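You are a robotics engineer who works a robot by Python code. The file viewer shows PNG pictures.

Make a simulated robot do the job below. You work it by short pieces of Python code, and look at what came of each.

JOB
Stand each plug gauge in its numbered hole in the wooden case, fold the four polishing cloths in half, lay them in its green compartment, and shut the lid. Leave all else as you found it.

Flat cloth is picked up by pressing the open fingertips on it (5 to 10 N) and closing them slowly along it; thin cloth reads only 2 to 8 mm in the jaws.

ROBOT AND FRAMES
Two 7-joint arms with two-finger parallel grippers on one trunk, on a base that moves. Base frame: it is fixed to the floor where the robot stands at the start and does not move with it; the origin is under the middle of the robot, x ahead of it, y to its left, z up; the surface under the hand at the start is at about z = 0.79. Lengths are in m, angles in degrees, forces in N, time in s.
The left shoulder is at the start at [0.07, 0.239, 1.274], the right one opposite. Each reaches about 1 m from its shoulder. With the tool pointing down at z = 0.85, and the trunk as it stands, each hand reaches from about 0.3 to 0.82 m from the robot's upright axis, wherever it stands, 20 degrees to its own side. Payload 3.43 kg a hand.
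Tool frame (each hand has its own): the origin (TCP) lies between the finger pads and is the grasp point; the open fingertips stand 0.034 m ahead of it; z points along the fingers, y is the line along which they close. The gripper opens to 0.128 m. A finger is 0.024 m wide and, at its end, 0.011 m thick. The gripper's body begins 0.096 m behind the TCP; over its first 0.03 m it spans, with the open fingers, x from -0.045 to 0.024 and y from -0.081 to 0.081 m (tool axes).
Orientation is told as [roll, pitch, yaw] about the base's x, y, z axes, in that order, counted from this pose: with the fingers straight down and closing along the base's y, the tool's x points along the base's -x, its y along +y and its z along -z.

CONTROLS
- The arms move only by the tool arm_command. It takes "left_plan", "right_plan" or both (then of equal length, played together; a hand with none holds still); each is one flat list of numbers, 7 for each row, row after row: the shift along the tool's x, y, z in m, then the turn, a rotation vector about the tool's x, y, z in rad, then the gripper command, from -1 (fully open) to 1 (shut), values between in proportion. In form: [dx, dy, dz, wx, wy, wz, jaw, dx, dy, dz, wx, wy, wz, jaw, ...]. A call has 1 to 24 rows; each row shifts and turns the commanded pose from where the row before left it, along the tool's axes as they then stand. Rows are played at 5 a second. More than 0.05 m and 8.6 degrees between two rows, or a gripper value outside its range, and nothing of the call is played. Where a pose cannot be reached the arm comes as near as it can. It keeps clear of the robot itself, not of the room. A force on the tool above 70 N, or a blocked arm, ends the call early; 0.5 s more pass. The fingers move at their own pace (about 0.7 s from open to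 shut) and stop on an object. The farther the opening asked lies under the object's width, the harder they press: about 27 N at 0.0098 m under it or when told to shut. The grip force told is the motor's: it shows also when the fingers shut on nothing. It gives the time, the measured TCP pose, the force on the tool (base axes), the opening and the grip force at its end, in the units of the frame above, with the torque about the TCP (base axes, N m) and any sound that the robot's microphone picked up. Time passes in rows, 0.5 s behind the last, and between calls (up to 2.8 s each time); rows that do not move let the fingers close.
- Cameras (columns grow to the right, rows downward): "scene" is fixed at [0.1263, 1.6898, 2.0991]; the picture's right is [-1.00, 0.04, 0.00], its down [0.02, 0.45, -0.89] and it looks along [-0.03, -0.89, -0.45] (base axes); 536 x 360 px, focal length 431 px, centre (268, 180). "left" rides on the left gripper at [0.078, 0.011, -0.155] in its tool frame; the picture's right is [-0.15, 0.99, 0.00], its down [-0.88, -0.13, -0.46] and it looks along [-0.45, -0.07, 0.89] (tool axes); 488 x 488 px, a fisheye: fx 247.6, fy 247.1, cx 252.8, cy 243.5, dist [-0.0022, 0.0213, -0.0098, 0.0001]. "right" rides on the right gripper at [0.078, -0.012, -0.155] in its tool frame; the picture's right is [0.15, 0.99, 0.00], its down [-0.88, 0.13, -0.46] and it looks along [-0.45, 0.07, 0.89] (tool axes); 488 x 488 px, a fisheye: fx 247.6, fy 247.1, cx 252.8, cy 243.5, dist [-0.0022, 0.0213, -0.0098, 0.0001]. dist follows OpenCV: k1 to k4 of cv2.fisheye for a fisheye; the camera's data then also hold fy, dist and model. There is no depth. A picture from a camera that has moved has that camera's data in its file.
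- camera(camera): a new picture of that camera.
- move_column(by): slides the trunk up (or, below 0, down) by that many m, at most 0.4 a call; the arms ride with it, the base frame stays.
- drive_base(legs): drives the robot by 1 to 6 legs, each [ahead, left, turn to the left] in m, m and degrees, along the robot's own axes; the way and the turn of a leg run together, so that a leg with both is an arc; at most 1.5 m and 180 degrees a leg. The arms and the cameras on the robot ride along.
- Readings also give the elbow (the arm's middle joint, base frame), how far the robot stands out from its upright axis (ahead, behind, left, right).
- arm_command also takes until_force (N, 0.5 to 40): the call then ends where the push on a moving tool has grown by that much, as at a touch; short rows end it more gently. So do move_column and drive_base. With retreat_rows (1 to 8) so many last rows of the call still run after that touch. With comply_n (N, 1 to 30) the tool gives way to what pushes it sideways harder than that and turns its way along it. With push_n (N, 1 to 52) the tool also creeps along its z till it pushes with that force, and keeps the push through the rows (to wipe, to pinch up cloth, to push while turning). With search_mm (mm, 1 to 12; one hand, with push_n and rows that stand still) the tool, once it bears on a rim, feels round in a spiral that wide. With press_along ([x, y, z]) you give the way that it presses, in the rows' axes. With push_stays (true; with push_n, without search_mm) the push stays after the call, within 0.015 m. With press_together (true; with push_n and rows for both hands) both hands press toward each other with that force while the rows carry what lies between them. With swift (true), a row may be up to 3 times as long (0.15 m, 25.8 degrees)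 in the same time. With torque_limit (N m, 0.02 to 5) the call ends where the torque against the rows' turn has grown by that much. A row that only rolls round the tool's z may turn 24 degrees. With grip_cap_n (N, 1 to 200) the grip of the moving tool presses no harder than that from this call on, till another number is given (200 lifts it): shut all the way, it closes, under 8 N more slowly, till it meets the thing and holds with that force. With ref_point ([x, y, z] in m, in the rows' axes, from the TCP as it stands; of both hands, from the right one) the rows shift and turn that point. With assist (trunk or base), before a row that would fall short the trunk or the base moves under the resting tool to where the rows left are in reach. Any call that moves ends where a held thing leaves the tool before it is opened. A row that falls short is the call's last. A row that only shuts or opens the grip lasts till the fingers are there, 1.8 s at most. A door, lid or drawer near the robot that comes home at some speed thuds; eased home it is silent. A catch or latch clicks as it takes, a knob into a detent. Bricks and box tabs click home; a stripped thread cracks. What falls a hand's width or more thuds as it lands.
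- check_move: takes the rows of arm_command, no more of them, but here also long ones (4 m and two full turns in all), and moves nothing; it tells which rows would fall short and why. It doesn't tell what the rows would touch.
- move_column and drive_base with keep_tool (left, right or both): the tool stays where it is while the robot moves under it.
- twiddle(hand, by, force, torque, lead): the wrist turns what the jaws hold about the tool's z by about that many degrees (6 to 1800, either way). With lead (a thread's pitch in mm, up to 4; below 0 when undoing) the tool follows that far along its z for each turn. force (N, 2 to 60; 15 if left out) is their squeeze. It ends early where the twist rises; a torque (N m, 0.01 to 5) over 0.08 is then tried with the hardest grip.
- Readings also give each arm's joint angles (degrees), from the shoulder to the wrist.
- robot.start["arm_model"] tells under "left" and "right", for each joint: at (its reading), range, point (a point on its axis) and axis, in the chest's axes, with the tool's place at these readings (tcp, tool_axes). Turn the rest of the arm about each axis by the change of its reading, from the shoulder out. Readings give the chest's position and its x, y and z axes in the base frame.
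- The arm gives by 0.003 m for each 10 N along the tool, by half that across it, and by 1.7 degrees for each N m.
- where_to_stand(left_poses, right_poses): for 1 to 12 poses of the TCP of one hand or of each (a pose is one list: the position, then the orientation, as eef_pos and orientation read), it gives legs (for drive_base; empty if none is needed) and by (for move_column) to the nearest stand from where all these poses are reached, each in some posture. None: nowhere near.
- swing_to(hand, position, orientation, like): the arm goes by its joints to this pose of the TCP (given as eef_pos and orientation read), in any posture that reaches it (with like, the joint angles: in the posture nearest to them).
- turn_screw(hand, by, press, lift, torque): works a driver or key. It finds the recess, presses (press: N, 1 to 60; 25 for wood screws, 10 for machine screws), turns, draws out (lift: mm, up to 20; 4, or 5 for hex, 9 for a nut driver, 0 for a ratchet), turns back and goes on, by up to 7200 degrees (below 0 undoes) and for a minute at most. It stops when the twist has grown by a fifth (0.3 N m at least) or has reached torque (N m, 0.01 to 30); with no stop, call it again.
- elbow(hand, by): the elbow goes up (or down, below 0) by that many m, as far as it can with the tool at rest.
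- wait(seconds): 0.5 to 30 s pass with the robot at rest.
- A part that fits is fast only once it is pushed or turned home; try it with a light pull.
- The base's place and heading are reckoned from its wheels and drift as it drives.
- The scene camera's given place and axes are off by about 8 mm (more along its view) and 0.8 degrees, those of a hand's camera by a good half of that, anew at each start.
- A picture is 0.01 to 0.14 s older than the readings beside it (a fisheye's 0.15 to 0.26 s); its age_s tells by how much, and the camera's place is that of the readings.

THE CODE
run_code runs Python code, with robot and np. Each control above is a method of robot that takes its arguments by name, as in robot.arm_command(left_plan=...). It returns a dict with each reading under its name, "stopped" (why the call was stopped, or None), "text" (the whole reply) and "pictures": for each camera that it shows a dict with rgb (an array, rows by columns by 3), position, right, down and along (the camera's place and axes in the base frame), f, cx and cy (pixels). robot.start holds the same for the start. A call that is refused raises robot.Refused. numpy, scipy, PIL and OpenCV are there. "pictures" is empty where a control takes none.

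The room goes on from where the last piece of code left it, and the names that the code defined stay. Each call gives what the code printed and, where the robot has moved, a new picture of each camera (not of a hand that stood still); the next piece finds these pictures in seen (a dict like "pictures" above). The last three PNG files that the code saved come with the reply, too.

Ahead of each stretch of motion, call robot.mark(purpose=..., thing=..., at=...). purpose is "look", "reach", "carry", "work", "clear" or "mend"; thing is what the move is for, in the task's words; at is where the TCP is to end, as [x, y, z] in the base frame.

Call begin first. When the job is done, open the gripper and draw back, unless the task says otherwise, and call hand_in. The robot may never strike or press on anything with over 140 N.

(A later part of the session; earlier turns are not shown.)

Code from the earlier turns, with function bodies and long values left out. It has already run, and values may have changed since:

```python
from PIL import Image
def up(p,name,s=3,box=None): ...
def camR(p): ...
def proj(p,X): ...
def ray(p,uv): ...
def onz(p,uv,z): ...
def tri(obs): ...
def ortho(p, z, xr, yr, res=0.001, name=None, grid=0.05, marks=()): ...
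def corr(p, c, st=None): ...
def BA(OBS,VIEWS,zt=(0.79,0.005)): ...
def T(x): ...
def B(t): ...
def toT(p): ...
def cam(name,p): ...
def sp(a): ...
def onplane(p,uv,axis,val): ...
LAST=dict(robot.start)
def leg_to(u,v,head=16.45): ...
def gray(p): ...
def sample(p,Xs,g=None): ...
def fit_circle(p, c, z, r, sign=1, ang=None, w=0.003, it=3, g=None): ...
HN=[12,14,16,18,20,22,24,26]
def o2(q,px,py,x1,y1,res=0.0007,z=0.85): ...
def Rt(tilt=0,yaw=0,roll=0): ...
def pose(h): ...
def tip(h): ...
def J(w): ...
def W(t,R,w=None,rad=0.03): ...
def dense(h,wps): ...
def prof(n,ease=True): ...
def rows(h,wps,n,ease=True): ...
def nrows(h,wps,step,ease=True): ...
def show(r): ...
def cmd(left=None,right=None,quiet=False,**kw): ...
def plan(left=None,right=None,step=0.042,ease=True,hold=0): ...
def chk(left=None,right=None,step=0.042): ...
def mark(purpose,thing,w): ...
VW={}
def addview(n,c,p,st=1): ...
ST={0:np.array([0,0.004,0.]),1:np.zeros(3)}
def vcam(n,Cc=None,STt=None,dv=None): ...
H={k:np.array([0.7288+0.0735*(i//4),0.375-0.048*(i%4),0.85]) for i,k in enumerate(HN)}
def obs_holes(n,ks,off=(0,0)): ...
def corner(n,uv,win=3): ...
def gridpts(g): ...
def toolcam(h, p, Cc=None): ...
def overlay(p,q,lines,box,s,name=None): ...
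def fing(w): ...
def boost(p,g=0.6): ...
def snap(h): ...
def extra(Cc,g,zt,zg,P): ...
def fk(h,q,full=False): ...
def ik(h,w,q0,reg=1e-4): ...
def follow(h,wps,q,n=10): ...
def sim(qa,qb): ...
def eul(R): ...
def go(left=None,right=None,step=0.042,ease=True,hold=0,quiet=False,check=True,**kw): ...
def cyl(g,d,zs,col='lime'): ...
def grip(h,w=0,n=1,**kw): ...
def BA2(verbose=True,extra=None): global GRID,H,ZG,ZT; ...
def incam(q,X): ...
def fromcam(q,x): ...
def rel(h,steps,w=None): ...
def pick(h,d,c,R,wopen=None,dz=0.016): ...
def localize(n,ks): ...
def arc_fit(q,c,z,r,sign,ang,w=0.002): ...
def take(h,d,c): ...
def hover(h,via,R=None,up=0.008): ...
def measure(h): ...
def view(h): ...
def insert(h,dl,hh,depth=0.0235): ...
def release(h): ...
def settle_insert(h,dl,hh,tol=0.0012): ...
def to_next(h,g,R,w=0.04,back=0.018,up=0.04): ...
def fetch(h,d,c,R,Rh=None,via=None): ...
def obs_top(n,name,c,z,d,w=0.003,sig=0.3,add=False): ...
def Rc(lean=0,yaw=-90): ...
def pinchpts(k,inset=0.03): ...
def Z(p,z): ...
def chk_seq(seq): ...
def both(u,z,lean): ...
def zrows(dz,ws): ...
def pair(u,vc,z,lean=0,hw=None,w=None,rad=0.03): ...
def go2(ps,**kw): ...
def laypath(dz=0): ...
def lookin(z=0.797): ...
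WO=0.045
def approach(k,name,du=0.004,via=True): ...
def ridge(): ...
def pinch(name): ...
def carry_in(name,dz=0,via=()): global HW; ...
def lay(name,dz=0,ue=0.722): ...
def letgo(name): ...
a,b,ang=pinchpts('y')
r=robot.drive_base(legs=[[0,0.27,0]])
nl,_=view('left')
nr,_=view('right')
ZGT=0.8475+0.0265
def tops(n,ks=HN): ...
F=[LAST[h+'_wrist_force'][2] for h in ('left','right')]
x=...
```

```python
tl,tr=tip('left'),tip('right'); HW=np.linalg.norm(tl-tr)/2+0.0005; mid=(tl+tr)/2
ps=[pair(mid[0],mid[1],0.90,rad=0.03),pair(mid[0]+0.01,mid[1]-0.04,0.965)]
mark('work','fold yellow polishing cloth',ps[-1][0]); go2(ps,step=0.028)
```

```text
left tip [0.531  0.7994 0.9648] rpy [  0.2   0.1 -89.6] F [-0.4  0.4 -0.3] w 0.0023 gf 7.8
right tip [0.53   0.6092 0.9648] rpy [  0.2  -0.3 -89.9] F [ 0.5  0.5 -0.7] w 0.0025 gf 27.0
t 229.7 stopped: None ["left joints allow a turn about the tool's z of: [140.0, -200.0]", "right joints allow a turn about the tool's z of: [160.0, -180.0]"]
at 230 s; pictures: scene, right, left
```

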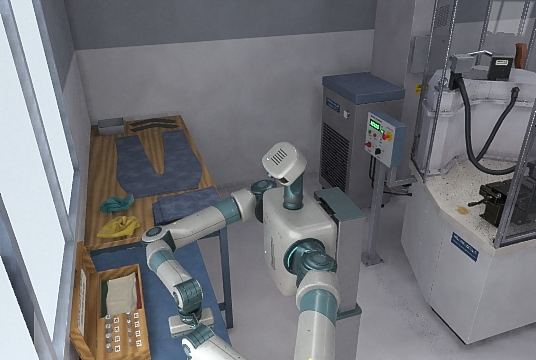

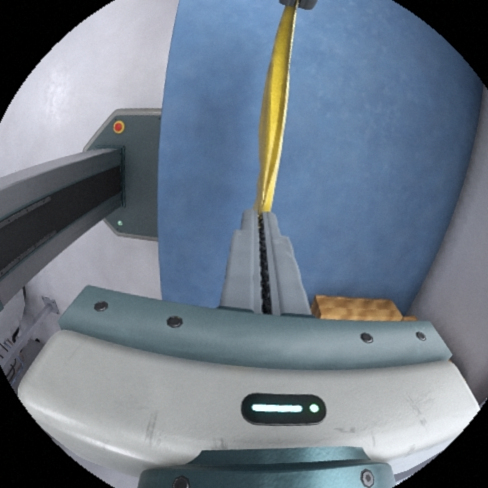

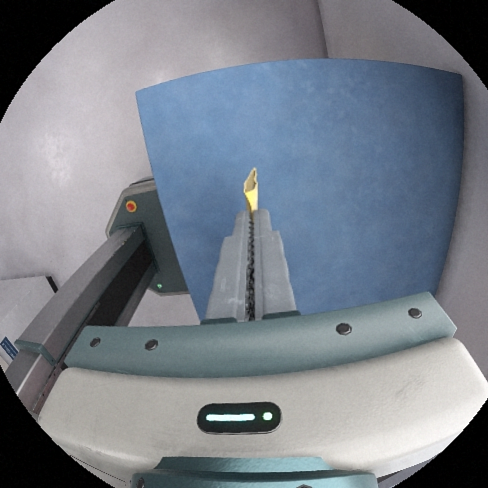

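```python
robot.mark(purpose='carry',thing='yellow polishing cloth',at=[float(v) for v in B([0.53,0.345,1.0])])
r=robot.drive_base(legs=[[0,-0.265,0]]); LAST.update(r); show(r); print(T(LAST['robot x, y, heading'][:2]+[0]),LAST['robot x, y, heading'])
STN=3; ST[3]=np.zeros(3)
nl,_=view('left'); nr,_=view('right')
tp=tops(nr)
ortho(vcam(nr),0.8475,(0.65,0.88),(0.0,0.45),0.0004,'b.png',grid=0.02,marks=[(0.6745,0.412),(0.685,0.198),(0.847,0.199)])
```

```text
left tip [0.5314 0.5333 0.9652] rpy [  0.2   0.2 -89.6] F [-0.6 -0.   0. ] w 0.0023 gf 8.1
right tip [0.5307 0.3429 0.9647] rpy [  0.3  -0.2 -89.9] F [ 0.8  0.4 -0.7] w 0.0025 gf 27.2
t 232.9 stopped: None []
[0.0904 0.1881 0.    ] [0.0334, 0.206, 16.6]
R85 12 [-2.9  2.7] 11.1 0.23
R85 14 [-3.8  3.5] 13.2 0.28
R85 16 [-3.6  5.4] 15.7 0.24
R85 18 [-3.4  3. ] 15.1 0.5
R85 20 [-2.  3.] 15.0 0.28
R85 22 [-2.5  2.9] 16.2 0.43
R85 24 [-1.   3.5] 18.3 0.46
at 233 s; pictures: scene, right, left, b.png
```

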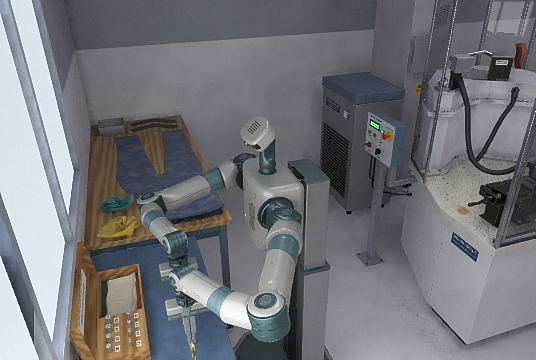

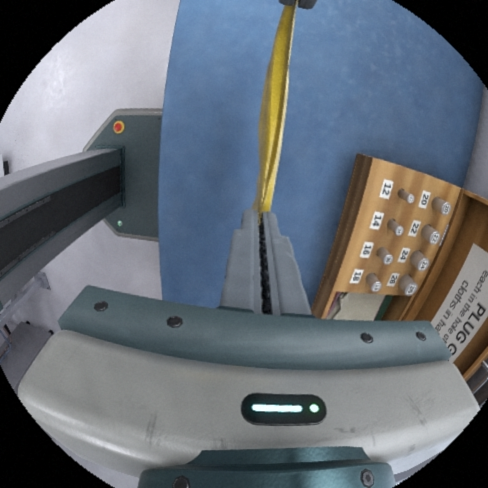

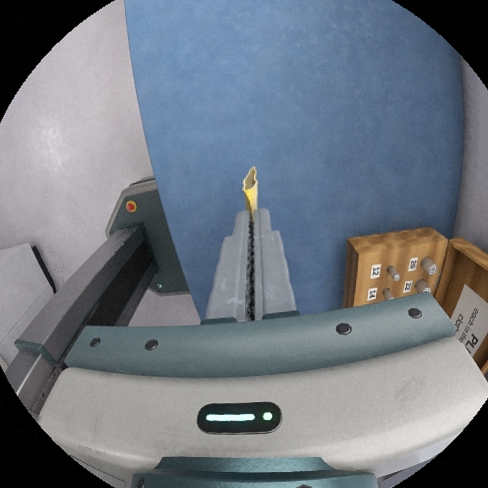

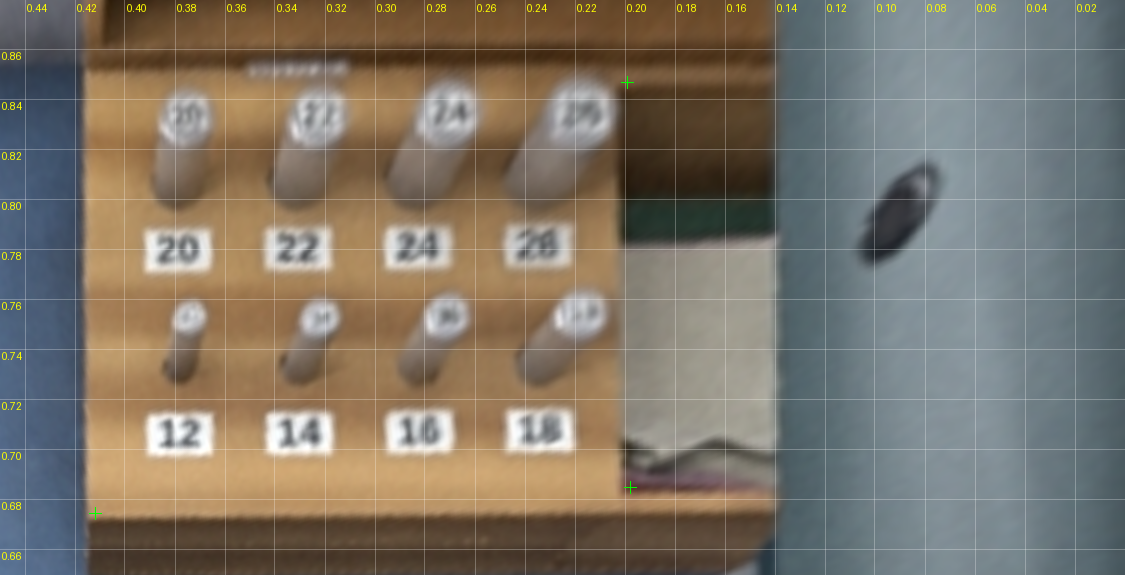

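```python
VC=0.057
ps=[pair(0.62,VC,0.992,4,rad=0.05),pair(0.72,VC,0.99,13,rad=0.05),pair(0.834,VC,0.93,20)]
mark('carry','yellow polishing cloth',pair(0.73,VC,0.823,8)[0]); go2(ps,step=0.032)
S=snap('scene'); up(S,'a.png',9,(70,230,190,340))
nl,pl_=view('left'); nr,pr_=view('right')
up(boost(pl_),'b.png',5,(140,80,380,300)); ortho(boost(vcam(nr)),0.81,(0.68,0.88),(-0.11,0.21),0.0003,'c.png',grid=0.02)
```

```text
left tip [0.8331 0.1525 0.9308] rpy [ 20.    0.  -89.9] F [-1.6  0.5  0.5] w 0.0023 gf 7.8
right tip [ 0.8333 -0.037   0.9296] rpy [ 19.9   0.3 -89.9] F [ 0.1 -0.4 -0.8] w 0.0025 gf 27.5
t 239.0 stopped: None ["left joints allow a turn about the tool's z of: [160.0, -230.0]", "right joints allow a turn about the tool's z of: [240.0, -140.0]"]
at 239 s; pictures: scene, right, left, a.png, b.png, c.png
```

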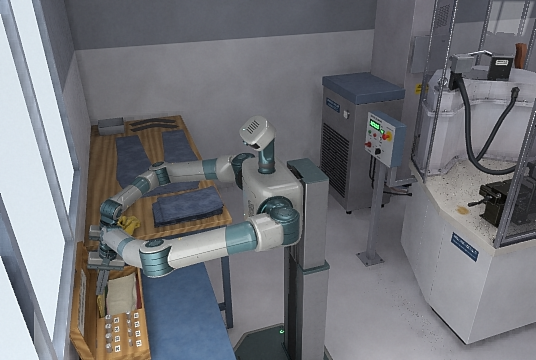

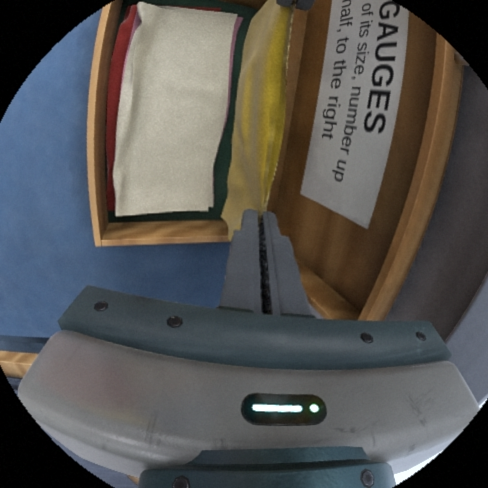

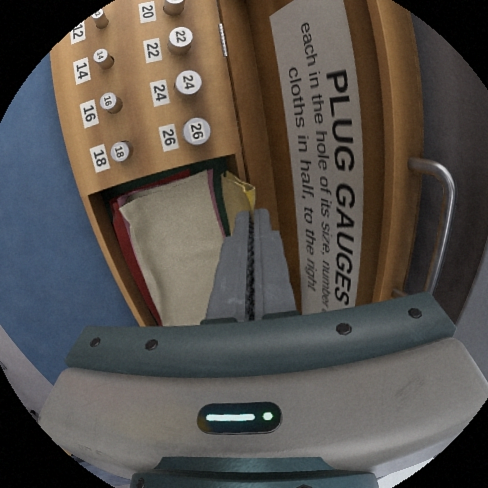

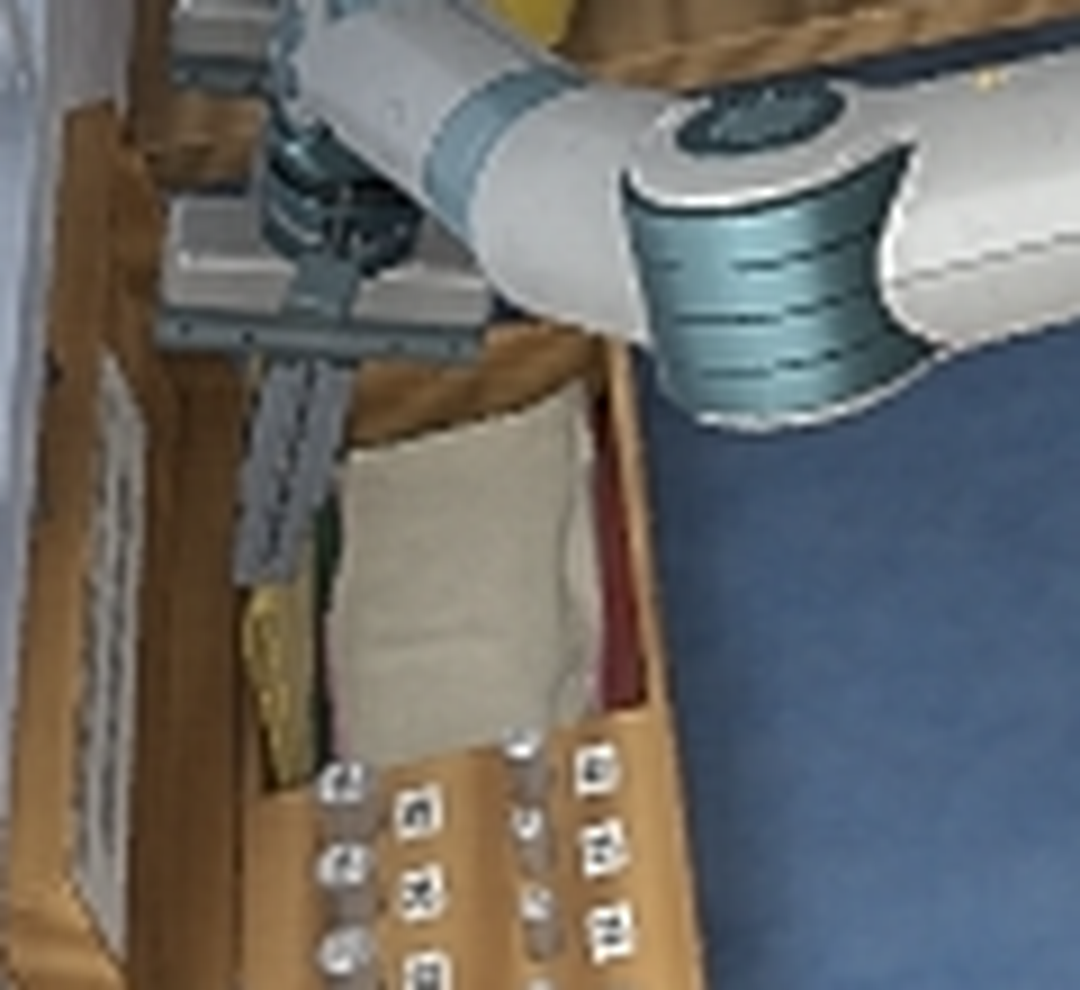

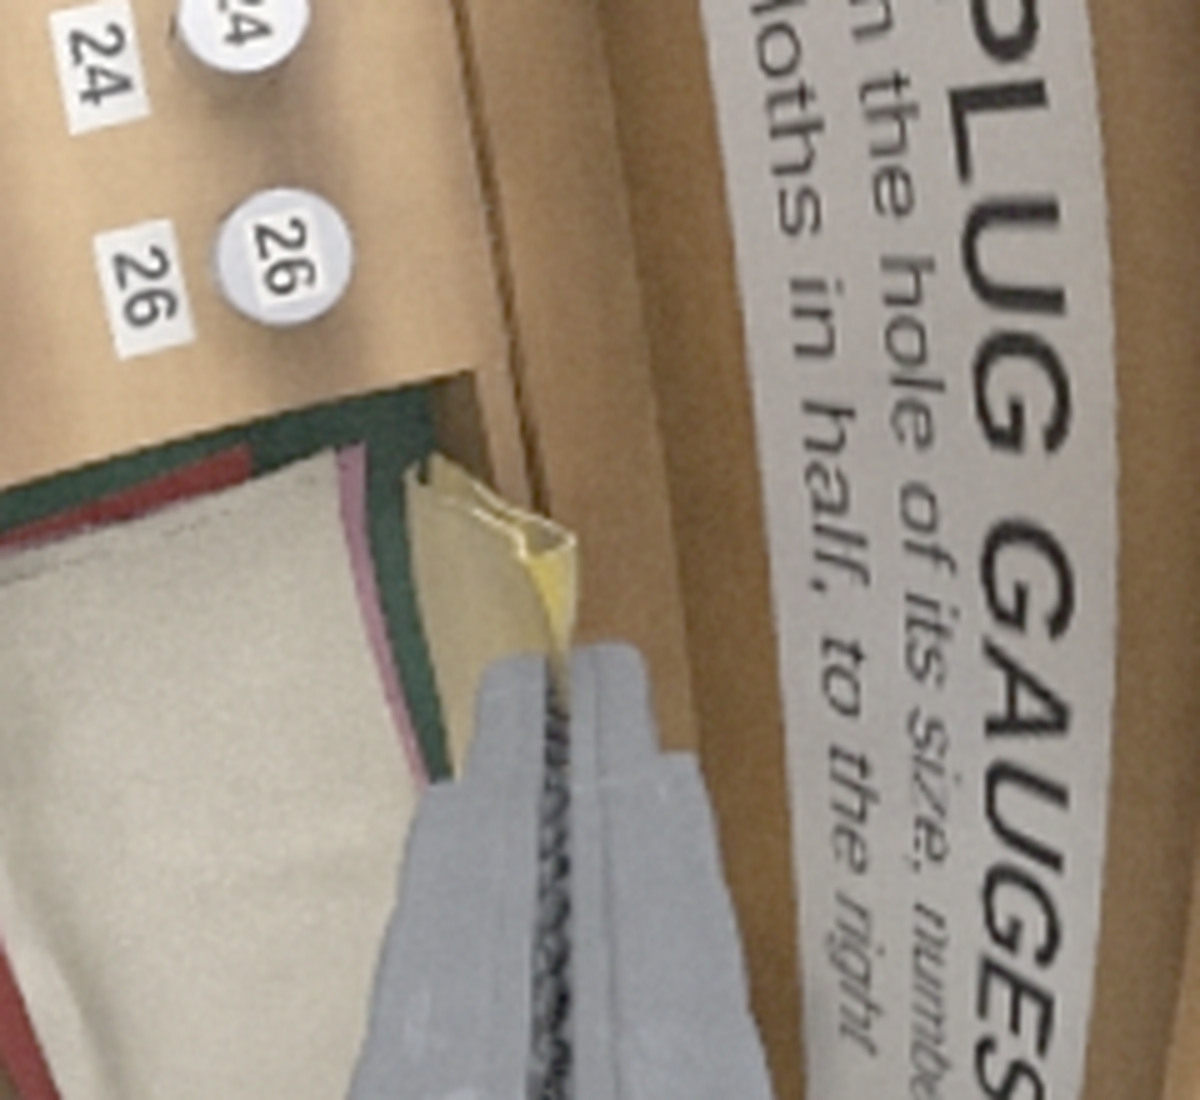

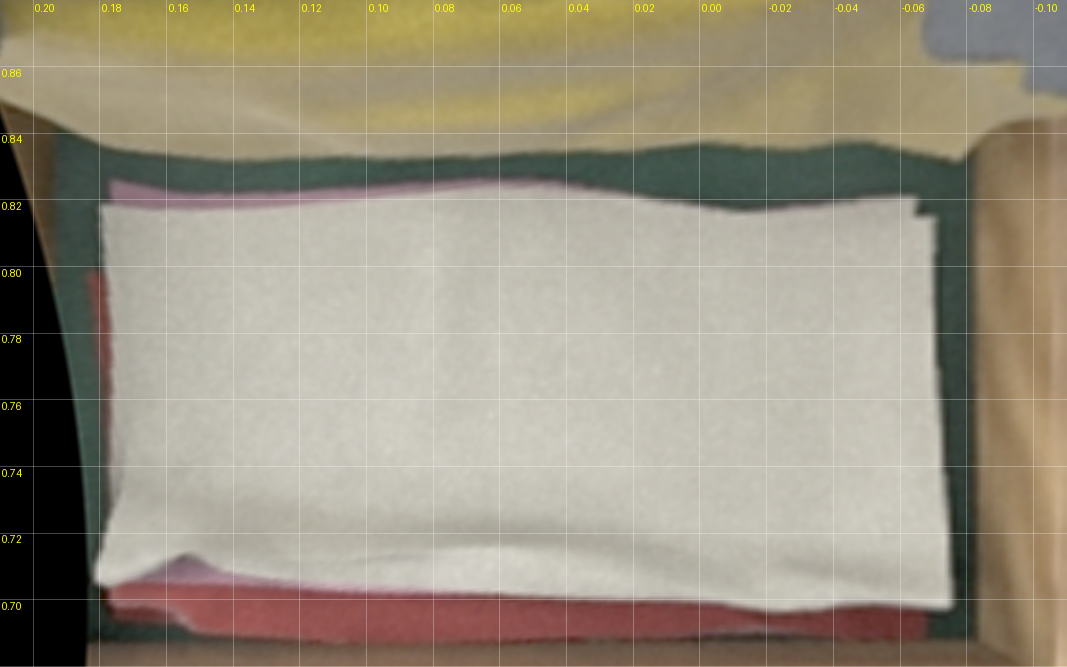

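```python
VC=0.0555; HW+=0.0005
ps=[pair(0.831,VC,0.912,20,rad=0.008),pair(0.814,VC,0.896,18,rad=0.015),pair(0.782,VC,0.869,14,rad=0.02),pair(0.752,VC,0.841,10,rad=0.02),pair(0.729,VC,0.824,8)]
mark('carry','yellow polishing cloth',ps[-1][0]); go2(ps,step=0.011)
nl,pl_=view('left'); nr,pr_=view('right')
ortho(boost(vcam(nr)),0.805,(0.67,0.87),(-0.11,0.21),0.0003,'c.png',grid=0.02)
up(boost(pl_),'b.png',5,(180,100,420,320))
```

```text
left tip [0.7288 0.1511 0.8238] rpy [  8.2   0.1 -90. ] F [0.  0.  0.4] w 0.0023 gf 8.2
right tip [ 0.7288 -0.0402  0.824 ] rpy [  8.1  -0.4 -89.9] F [ 0.9  0.3 -0.5] w 0.0025 gf 27.1
t 242.7 stopped: None ["left joints allow a turn about the tool's z of: [160.0, -190.0]", "right joints allow a turn about the tool's z of: [240.0, -140.0]"]
at 243 s; pictures: scene, right, left, c.png, b.png
```

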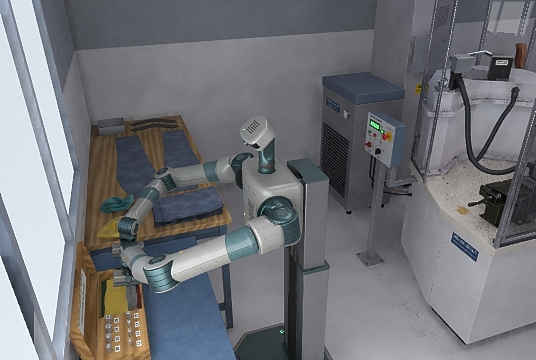

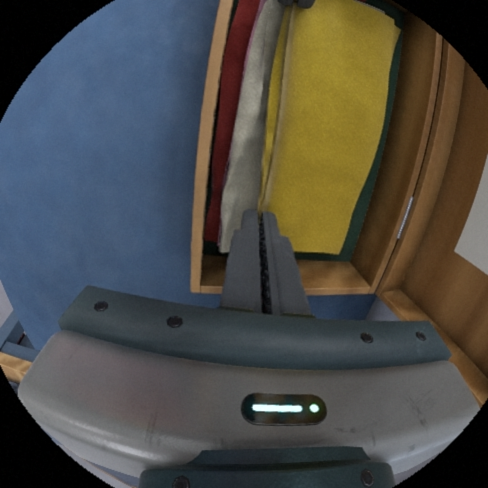

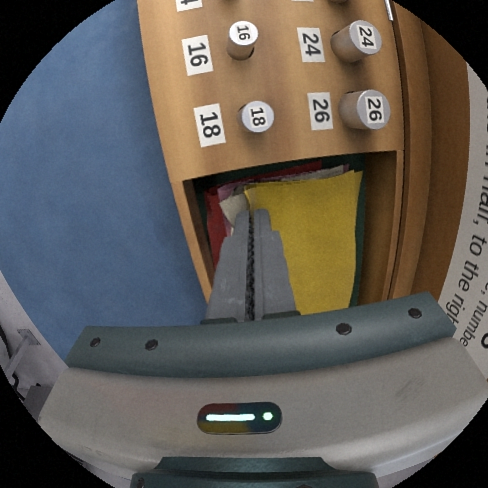

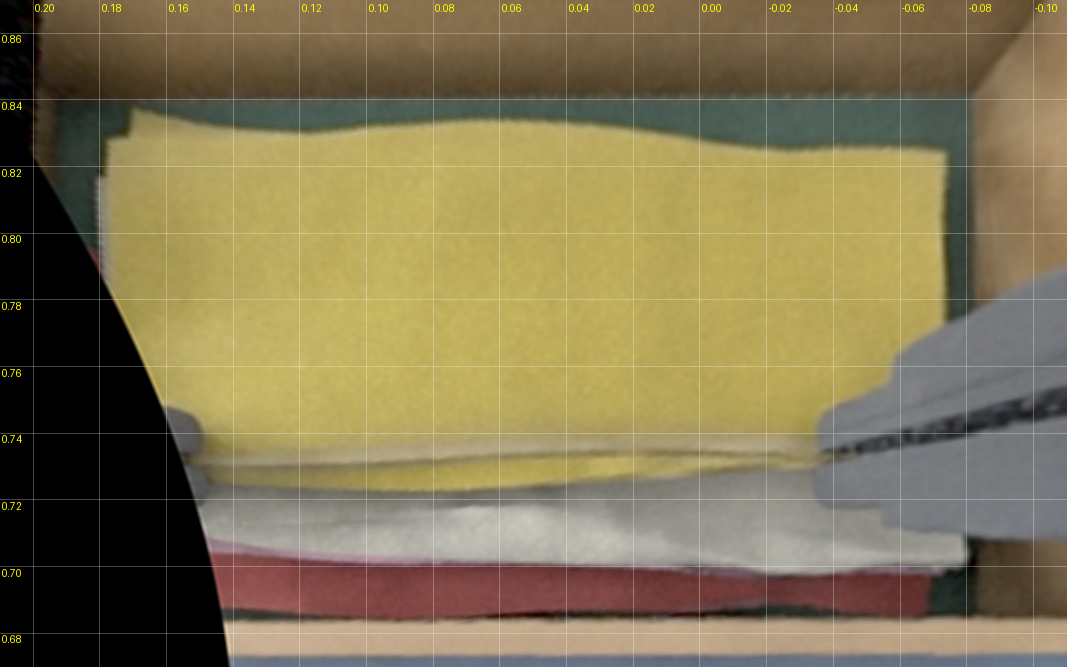

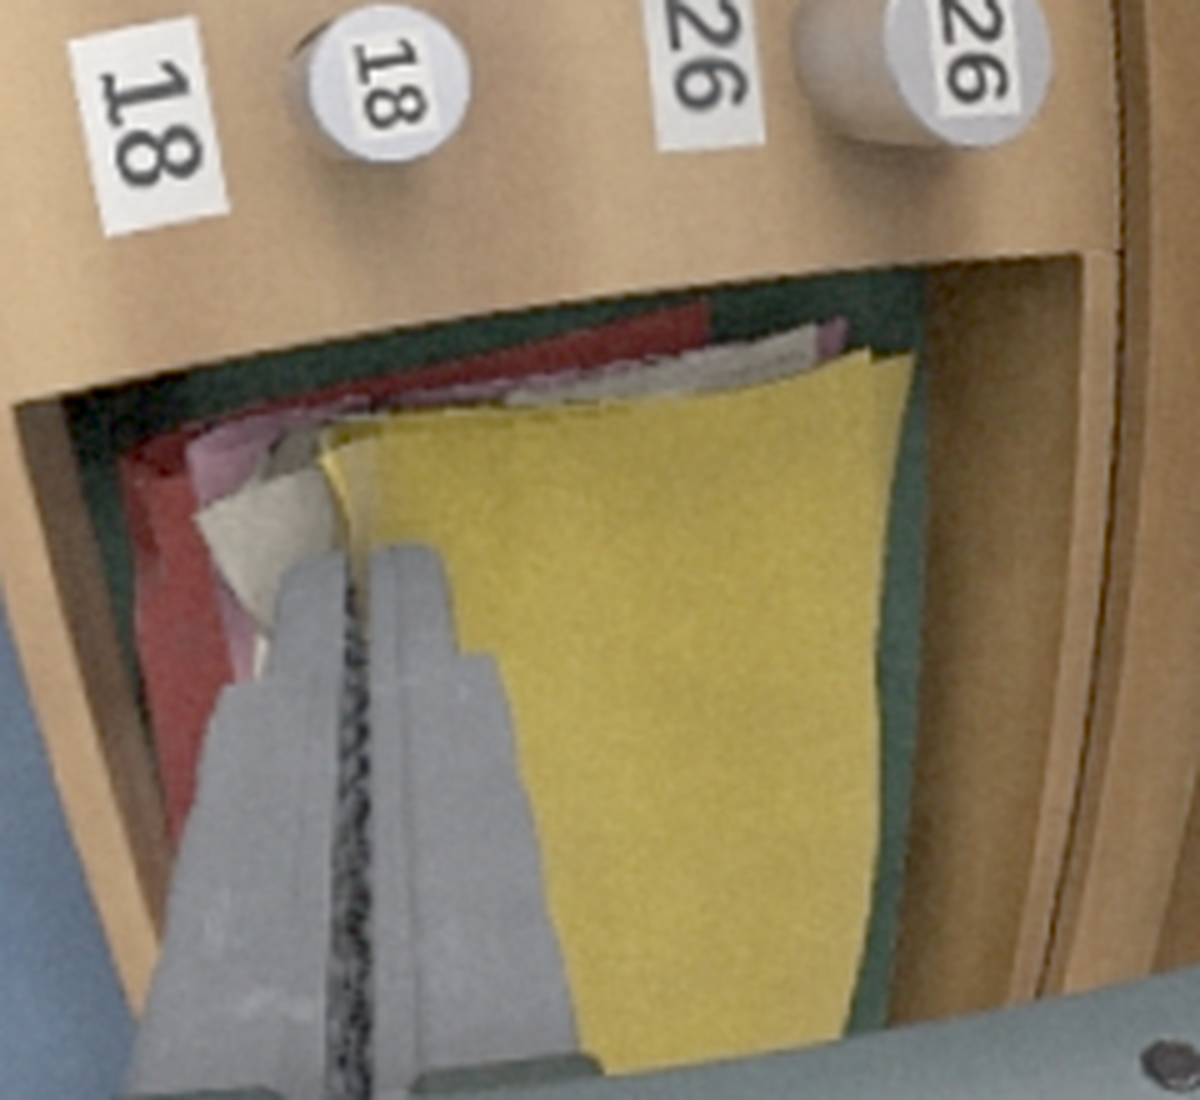

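```python
letgo('yellow'); nl,nr=lookin(0.806)
up(boost(VW[nl]['p']),'a.png',3,(250,0,488,330))
print([ (n,VW[n]['p']['position'].round(3)) for n in VW if n[0]=='L'][-22:])
```

```text
open 0.0184 0.0184
left tip [0.7233 0.1513 0.9204] rpy [  0.1  -0.3 -90. ] F [-0.2  0.2 -0.3] w 0.0449 gf 0.0
right tip [ 0.7236 -0.0403  0.9197] rpy [  0.2   0.  -90.1] F [ 0.9 -0.1 -0.8] w 0.0446 gf 0.0
t 245.1 stopped: None ["left joints allow a turn about the tool's z of: [150.0, -190.0]", "right joints allow a turn about the tool's z of: [210.0, -130.0]"]
[('L47', array([0.538, 0.635, 0.992])), ('L49', array([0.537, 0.634, 0.98 ])), ('L51', array([0.766, 0.226, 1.1  ])), ('L53', array([0.718, 0.224, 1.002])), ('L55', array([0.731, 0.223, 1.11 ])), ('L57', array([0.536, 0.358, 0.992])), ('L59', array([0.535, 0.356, 0.98 ])), ('L61', array([0.777, 0.226, 1.098])), ('L63', array([0.723, 0.225, 1.006])), ('L65', array([0.729, 0.226, 1.109])), ('L67', array([0.541, 0.077, 0.992])), ('L69', array([0.541, 0.077, 0.98 ])), ('L71', array([0.777, 0.224, 1.102])), ('L73', array([0.726, 0.226, 1.008])), ('L76', array([0.727, 0.226, 1.11 ])), ('L78', array([0.728, 0.486, 1.11 ])), ('L80', array([0.532, 0.916, 0.991])), ('L82', array([0.532, 0.917, 0.981])), ('L84', array([0.541, 0.612, 1.154])), ('L86', array([0.778, 0.229, 1.112])), ('L88', array([0.713, 0.228, 1.013])), ('L90', array([0.734, 0.229, 1.109]))]
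at 245 s; pictures: scene, right, left, b.png, c.png, a.png
```

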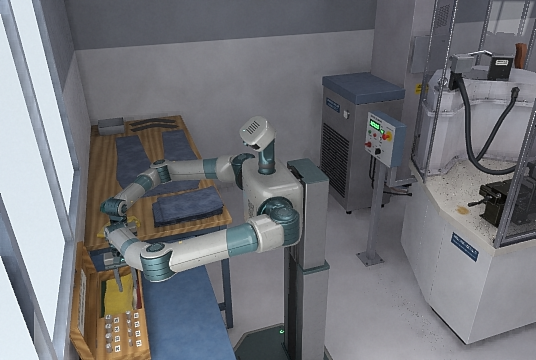

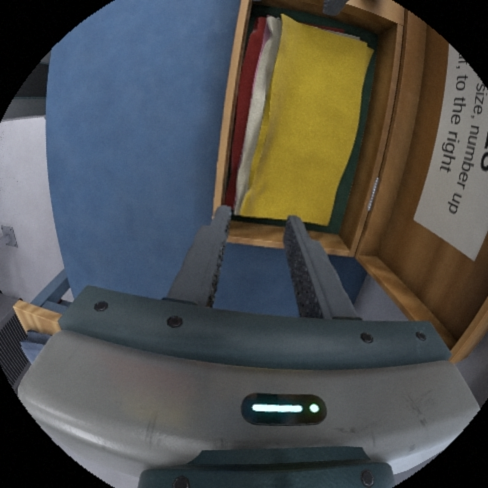

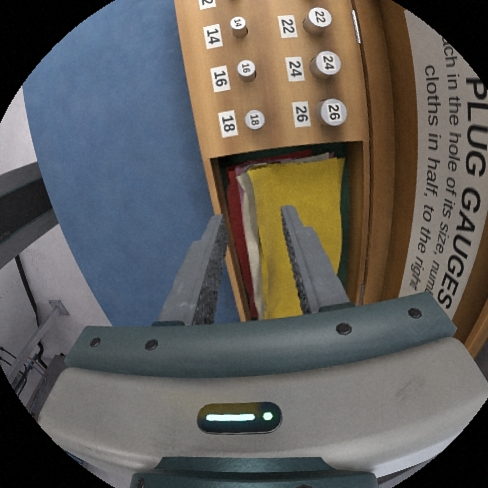

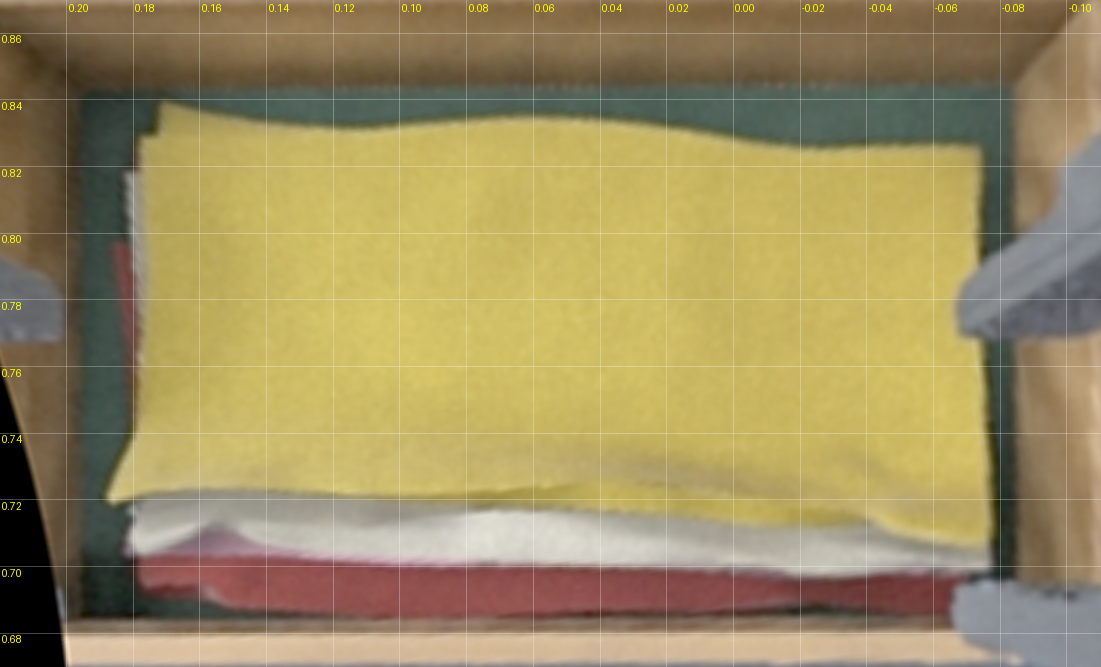

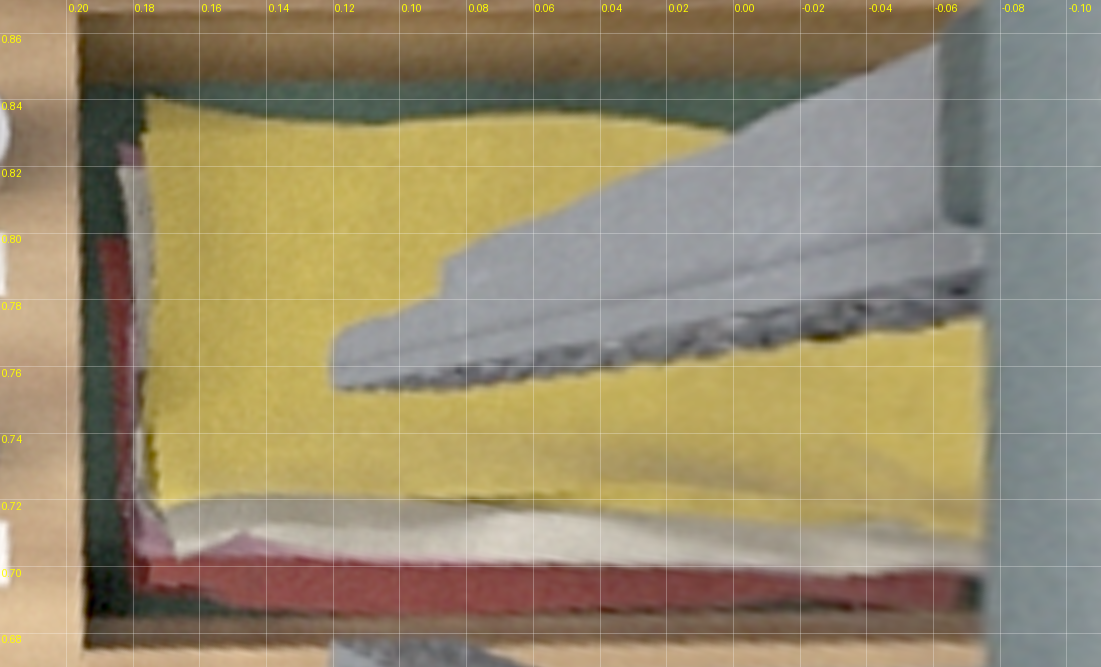

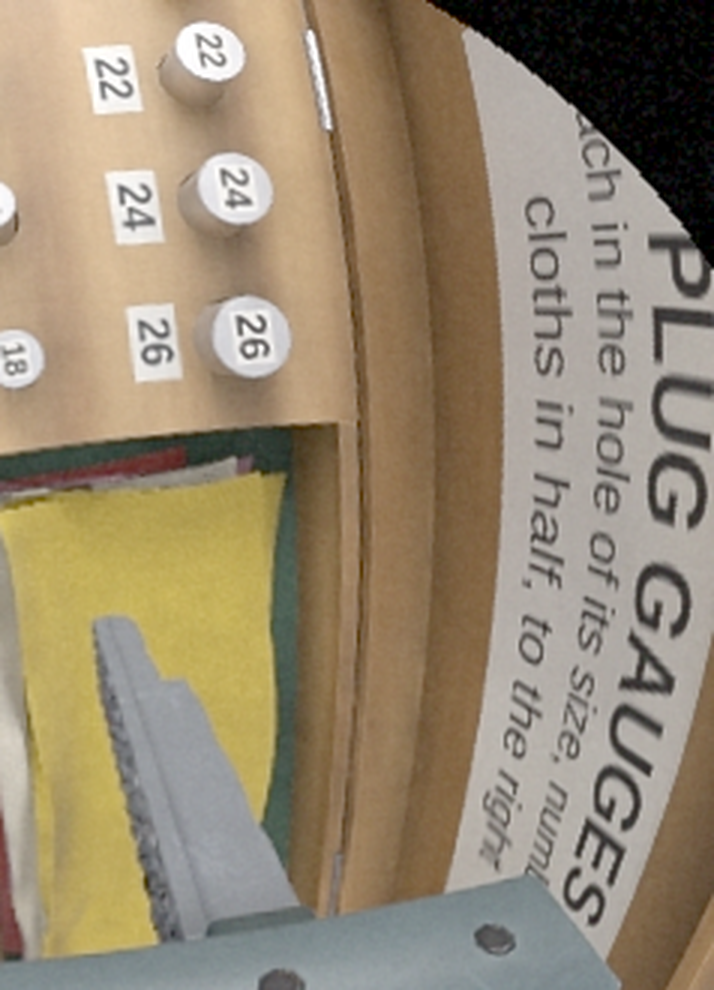

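```python
def lidpt(a,b,v,al,hg):
    # a: along the lid from the hinge, b: height over the rim plane, al: opening angle
    al=np.radians(al); return np.array([hg[0]-a*np.cos(al)+b*np.sin(al),v,hg[1]+a*np.sin(al)+b*np.cos(al)])
def lidlines(al,hg=(0.8565,0.8478),L=0.181,Hh=0.04,so=0.036,hb=0.02,vc=0.157,hw=0.05):
    f=lambda a,b,v:lidpt(a,b,v,al,hg); seg=lambda A,Bq:[A+(Bq-A)*t for t in np.linspace(0,1,30)]
    out=[(seg(f(L,0,-0.098),f(L,0,0.412)),'lime'),(seg(f(L,Hh,-0.098),f(L,Hh,0.412)),'cyan')]
    for v in (-0.098,0.412): out+=[(seg(f(0,0,v),f(L,0,v)),'lime'),(seg(f(L,0,v),f(L,Hh,v)),'cyan'),(seg(f(0,Hh,v),f(L,Hh,v)),'cyan')]
    for s in (1,-1): out.append((seg(f(L,hb,vc+s*hw),f(L+so,hb,vc+s*hw)),'red'))
    out.append((seg(f(L+so,hb,vc-hw),f(L+so,hb,vc+hw)),'red'))
    return out
def lidshow(ns,boxes,s,**k):
    ims=[np.array(overlay(boost(VW[n]['p']),vcam(n),lidlines(**k),bx,s)) for n,bx in zip(ns,boxes)]
    hmax=max(i.shape[0] for i in ims); return Image.fromarray(np.hstack([np.pad(i,((0,hmax-i.shape[0]),(0,0),(0,0))) for i in ims]))
lidshow(['L51','L86','R87'],[(380,120,488,330),(380,120,488,330),(330,150,488,360)],4,al=100).save('a.png')
lidshow(['L1','L4'],[(0,280,130,390),(0,280,130,390)],6,al=100).save('b.png')
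lidshow(['L7','L2'],[(0,240,130,400),(0,270,130,430)],6,al=100).save('c.png')
```

```text
at 245 s; pictures: a.png, b.png, c.png
```

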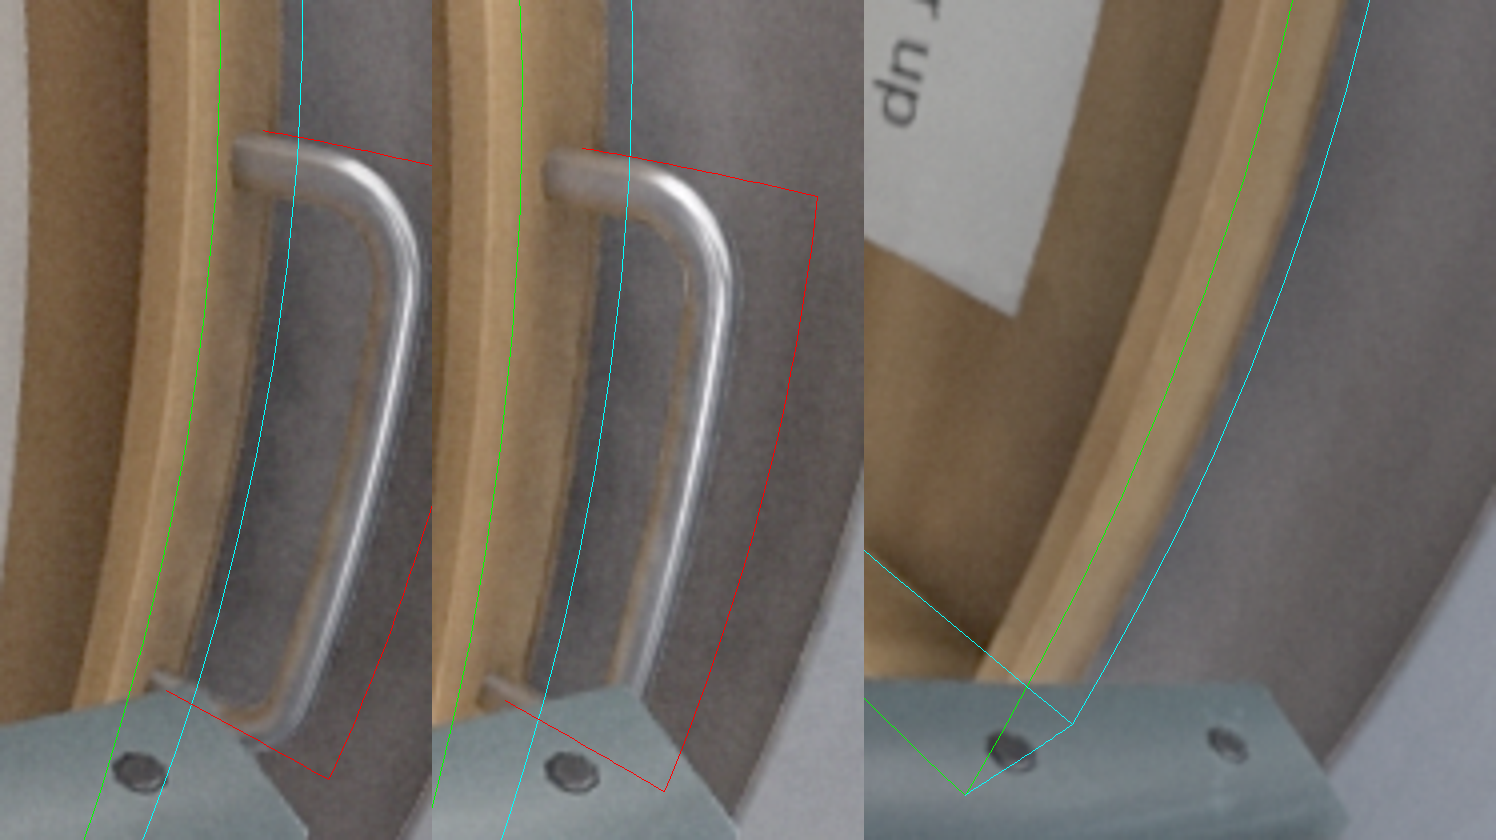

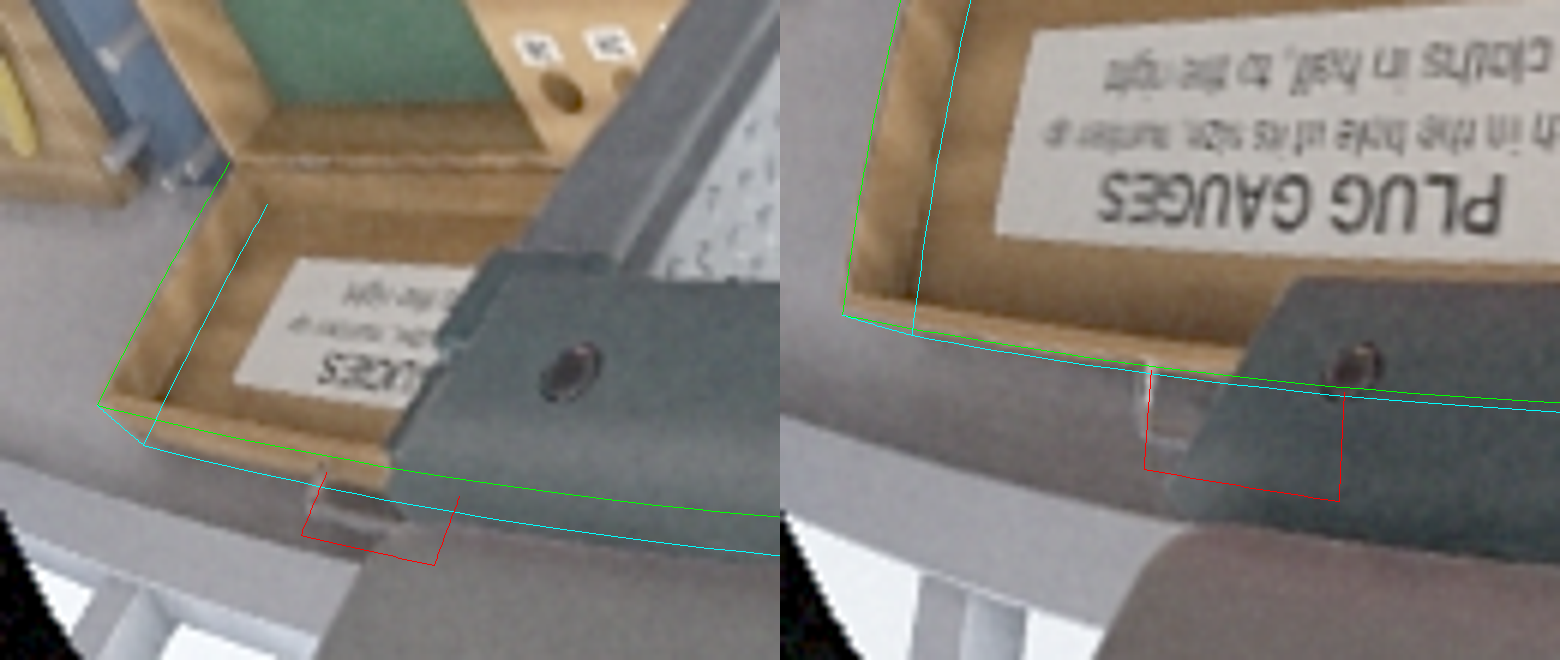

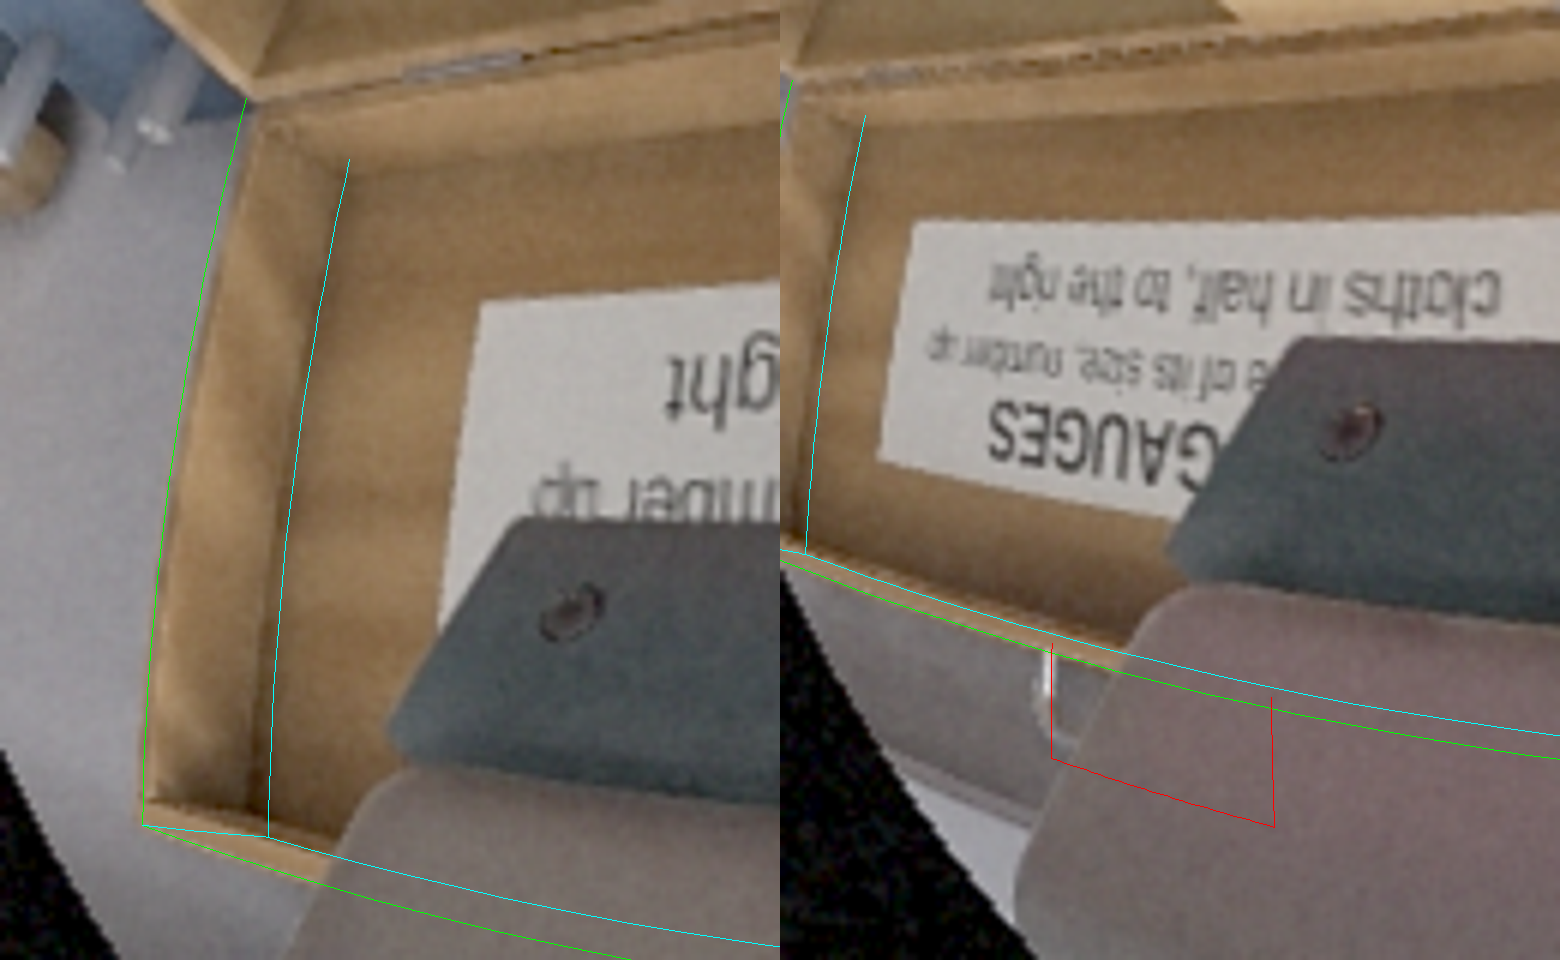

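```python
def vline(obs):
    # a line along v from pixels in several views -> (u,z)
    A=[];bb=[]
    for n,uv in obs:
        q=vcam(n); d=ray(q,uv); nn=np.array([d[2],-d[0]]); nn/=np.linalg.norm(nn); A.append(nn); bb.append(nn@q['position'][[0,2]])
    A=np.array(A); bb=np.array(bb); x=np.linalg.lstsq(A,bb,rcond=None)[0]; return x,((A@x-bb)*1000).round(1)
c4=lambda x,y,o=0:(380+(x-o)/4-.5,120+y/4-.5); c6=lambda x,y,o=0,y0=280:((x-o)/6-.5,y0+y/6-.5)
print('rim',vline([('L51',c4(188,10)),('L51',c4(112,700)),('L86',c4(489,10,432)),('L1',c6(250,440)),('L2',c6(1000,638,780,270)),('L7',c6(250,860,0,240))]))
print('top',vline([('L51',c4(281,10)),('L51',c4(240,470)),('L86',c4(609,10,432)),('L1',c6(250,471)),('L4',c6(1050,358,780))]))
print('bar',vline([('L51',c4(398,300)),('L51',c4(368,470)),('L51',c4(320,640)),('L86',c4(713,300,432)),('L86',c4(685,480,432)),('L1',c6(350,520)),('L4',c6(1175,441,780)),('L2',c6(1072,745,780,270))]))
print('frame',vline([('L1',c6(5,461)),('L1',c6(180,520)),('L1',c6(350,563)),('L4',c6(785,419,780)),('L4',c6(1180,523,780)),('L2',c6(960,795,780,270)),('L2',c6(1040,825,780,270)),('L51',c4(415,825)),('L86',c4(800,660,432))]))
for n in ('L84','L80','L1','L0'): print(n,vcam(n)['position'])
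print('wall foot',vline([('L84',(326,50)),('L84',(319,5)),('L80',(343,55)),('L80',(333,3)),('L1',(365,193)),('L1',(470,190))]))
print([onz(vcam(n),uv,0) for n,uv in [('L84',(326,50)),('L80',(343,55)),('L1',(365,193))]])
up(boost(VW['L84']['p']),'a.png',2); up(boost(VW['L1']['p']),'b.png',2.5); up(snap('scene'),'c.png',5,(0,100,200,360))
```

```text
rim (array([0.8829, 1.0259]), array([-1.6, -0. , -0.9,  2.5,  0.4, -0.4]))
top (array([0.9219, 1.0194]), array([-1.4, -0.4, -1.2,  2.5,  0.6]))
bar (array([0.9013, 1.0501]), array([-0.5,  0.2,  0.6, -0.3,  0.2,  0.6, -1.8,  1. ]))
frame (array([0.895 , 1.0776]), array([-0.1,  0.7, -0.5, -0.4, -0.8,  0.5, -0.5,  1.4, -0.5]))
L84 [0.541  0.6113 1.1506]
L80 [0.5322 0.9152 0.9874]
L1 [0.4674 0.7479 1.3115]
L0 [0.52   0.4231 1.3107]
wall foot (array([0.9131, 0.0159]), array([-2.3,  2.2, -2.1, -4.3, -9.1, 15.6]))
[array([0.9158, 0.9434, 0.    ]), array([0.917 , 1.1775, 0.    ]), array([ 0.9088,  1.3411, -0.    ])]
at 245 s; pictures: a.png, b.png, c.png
```

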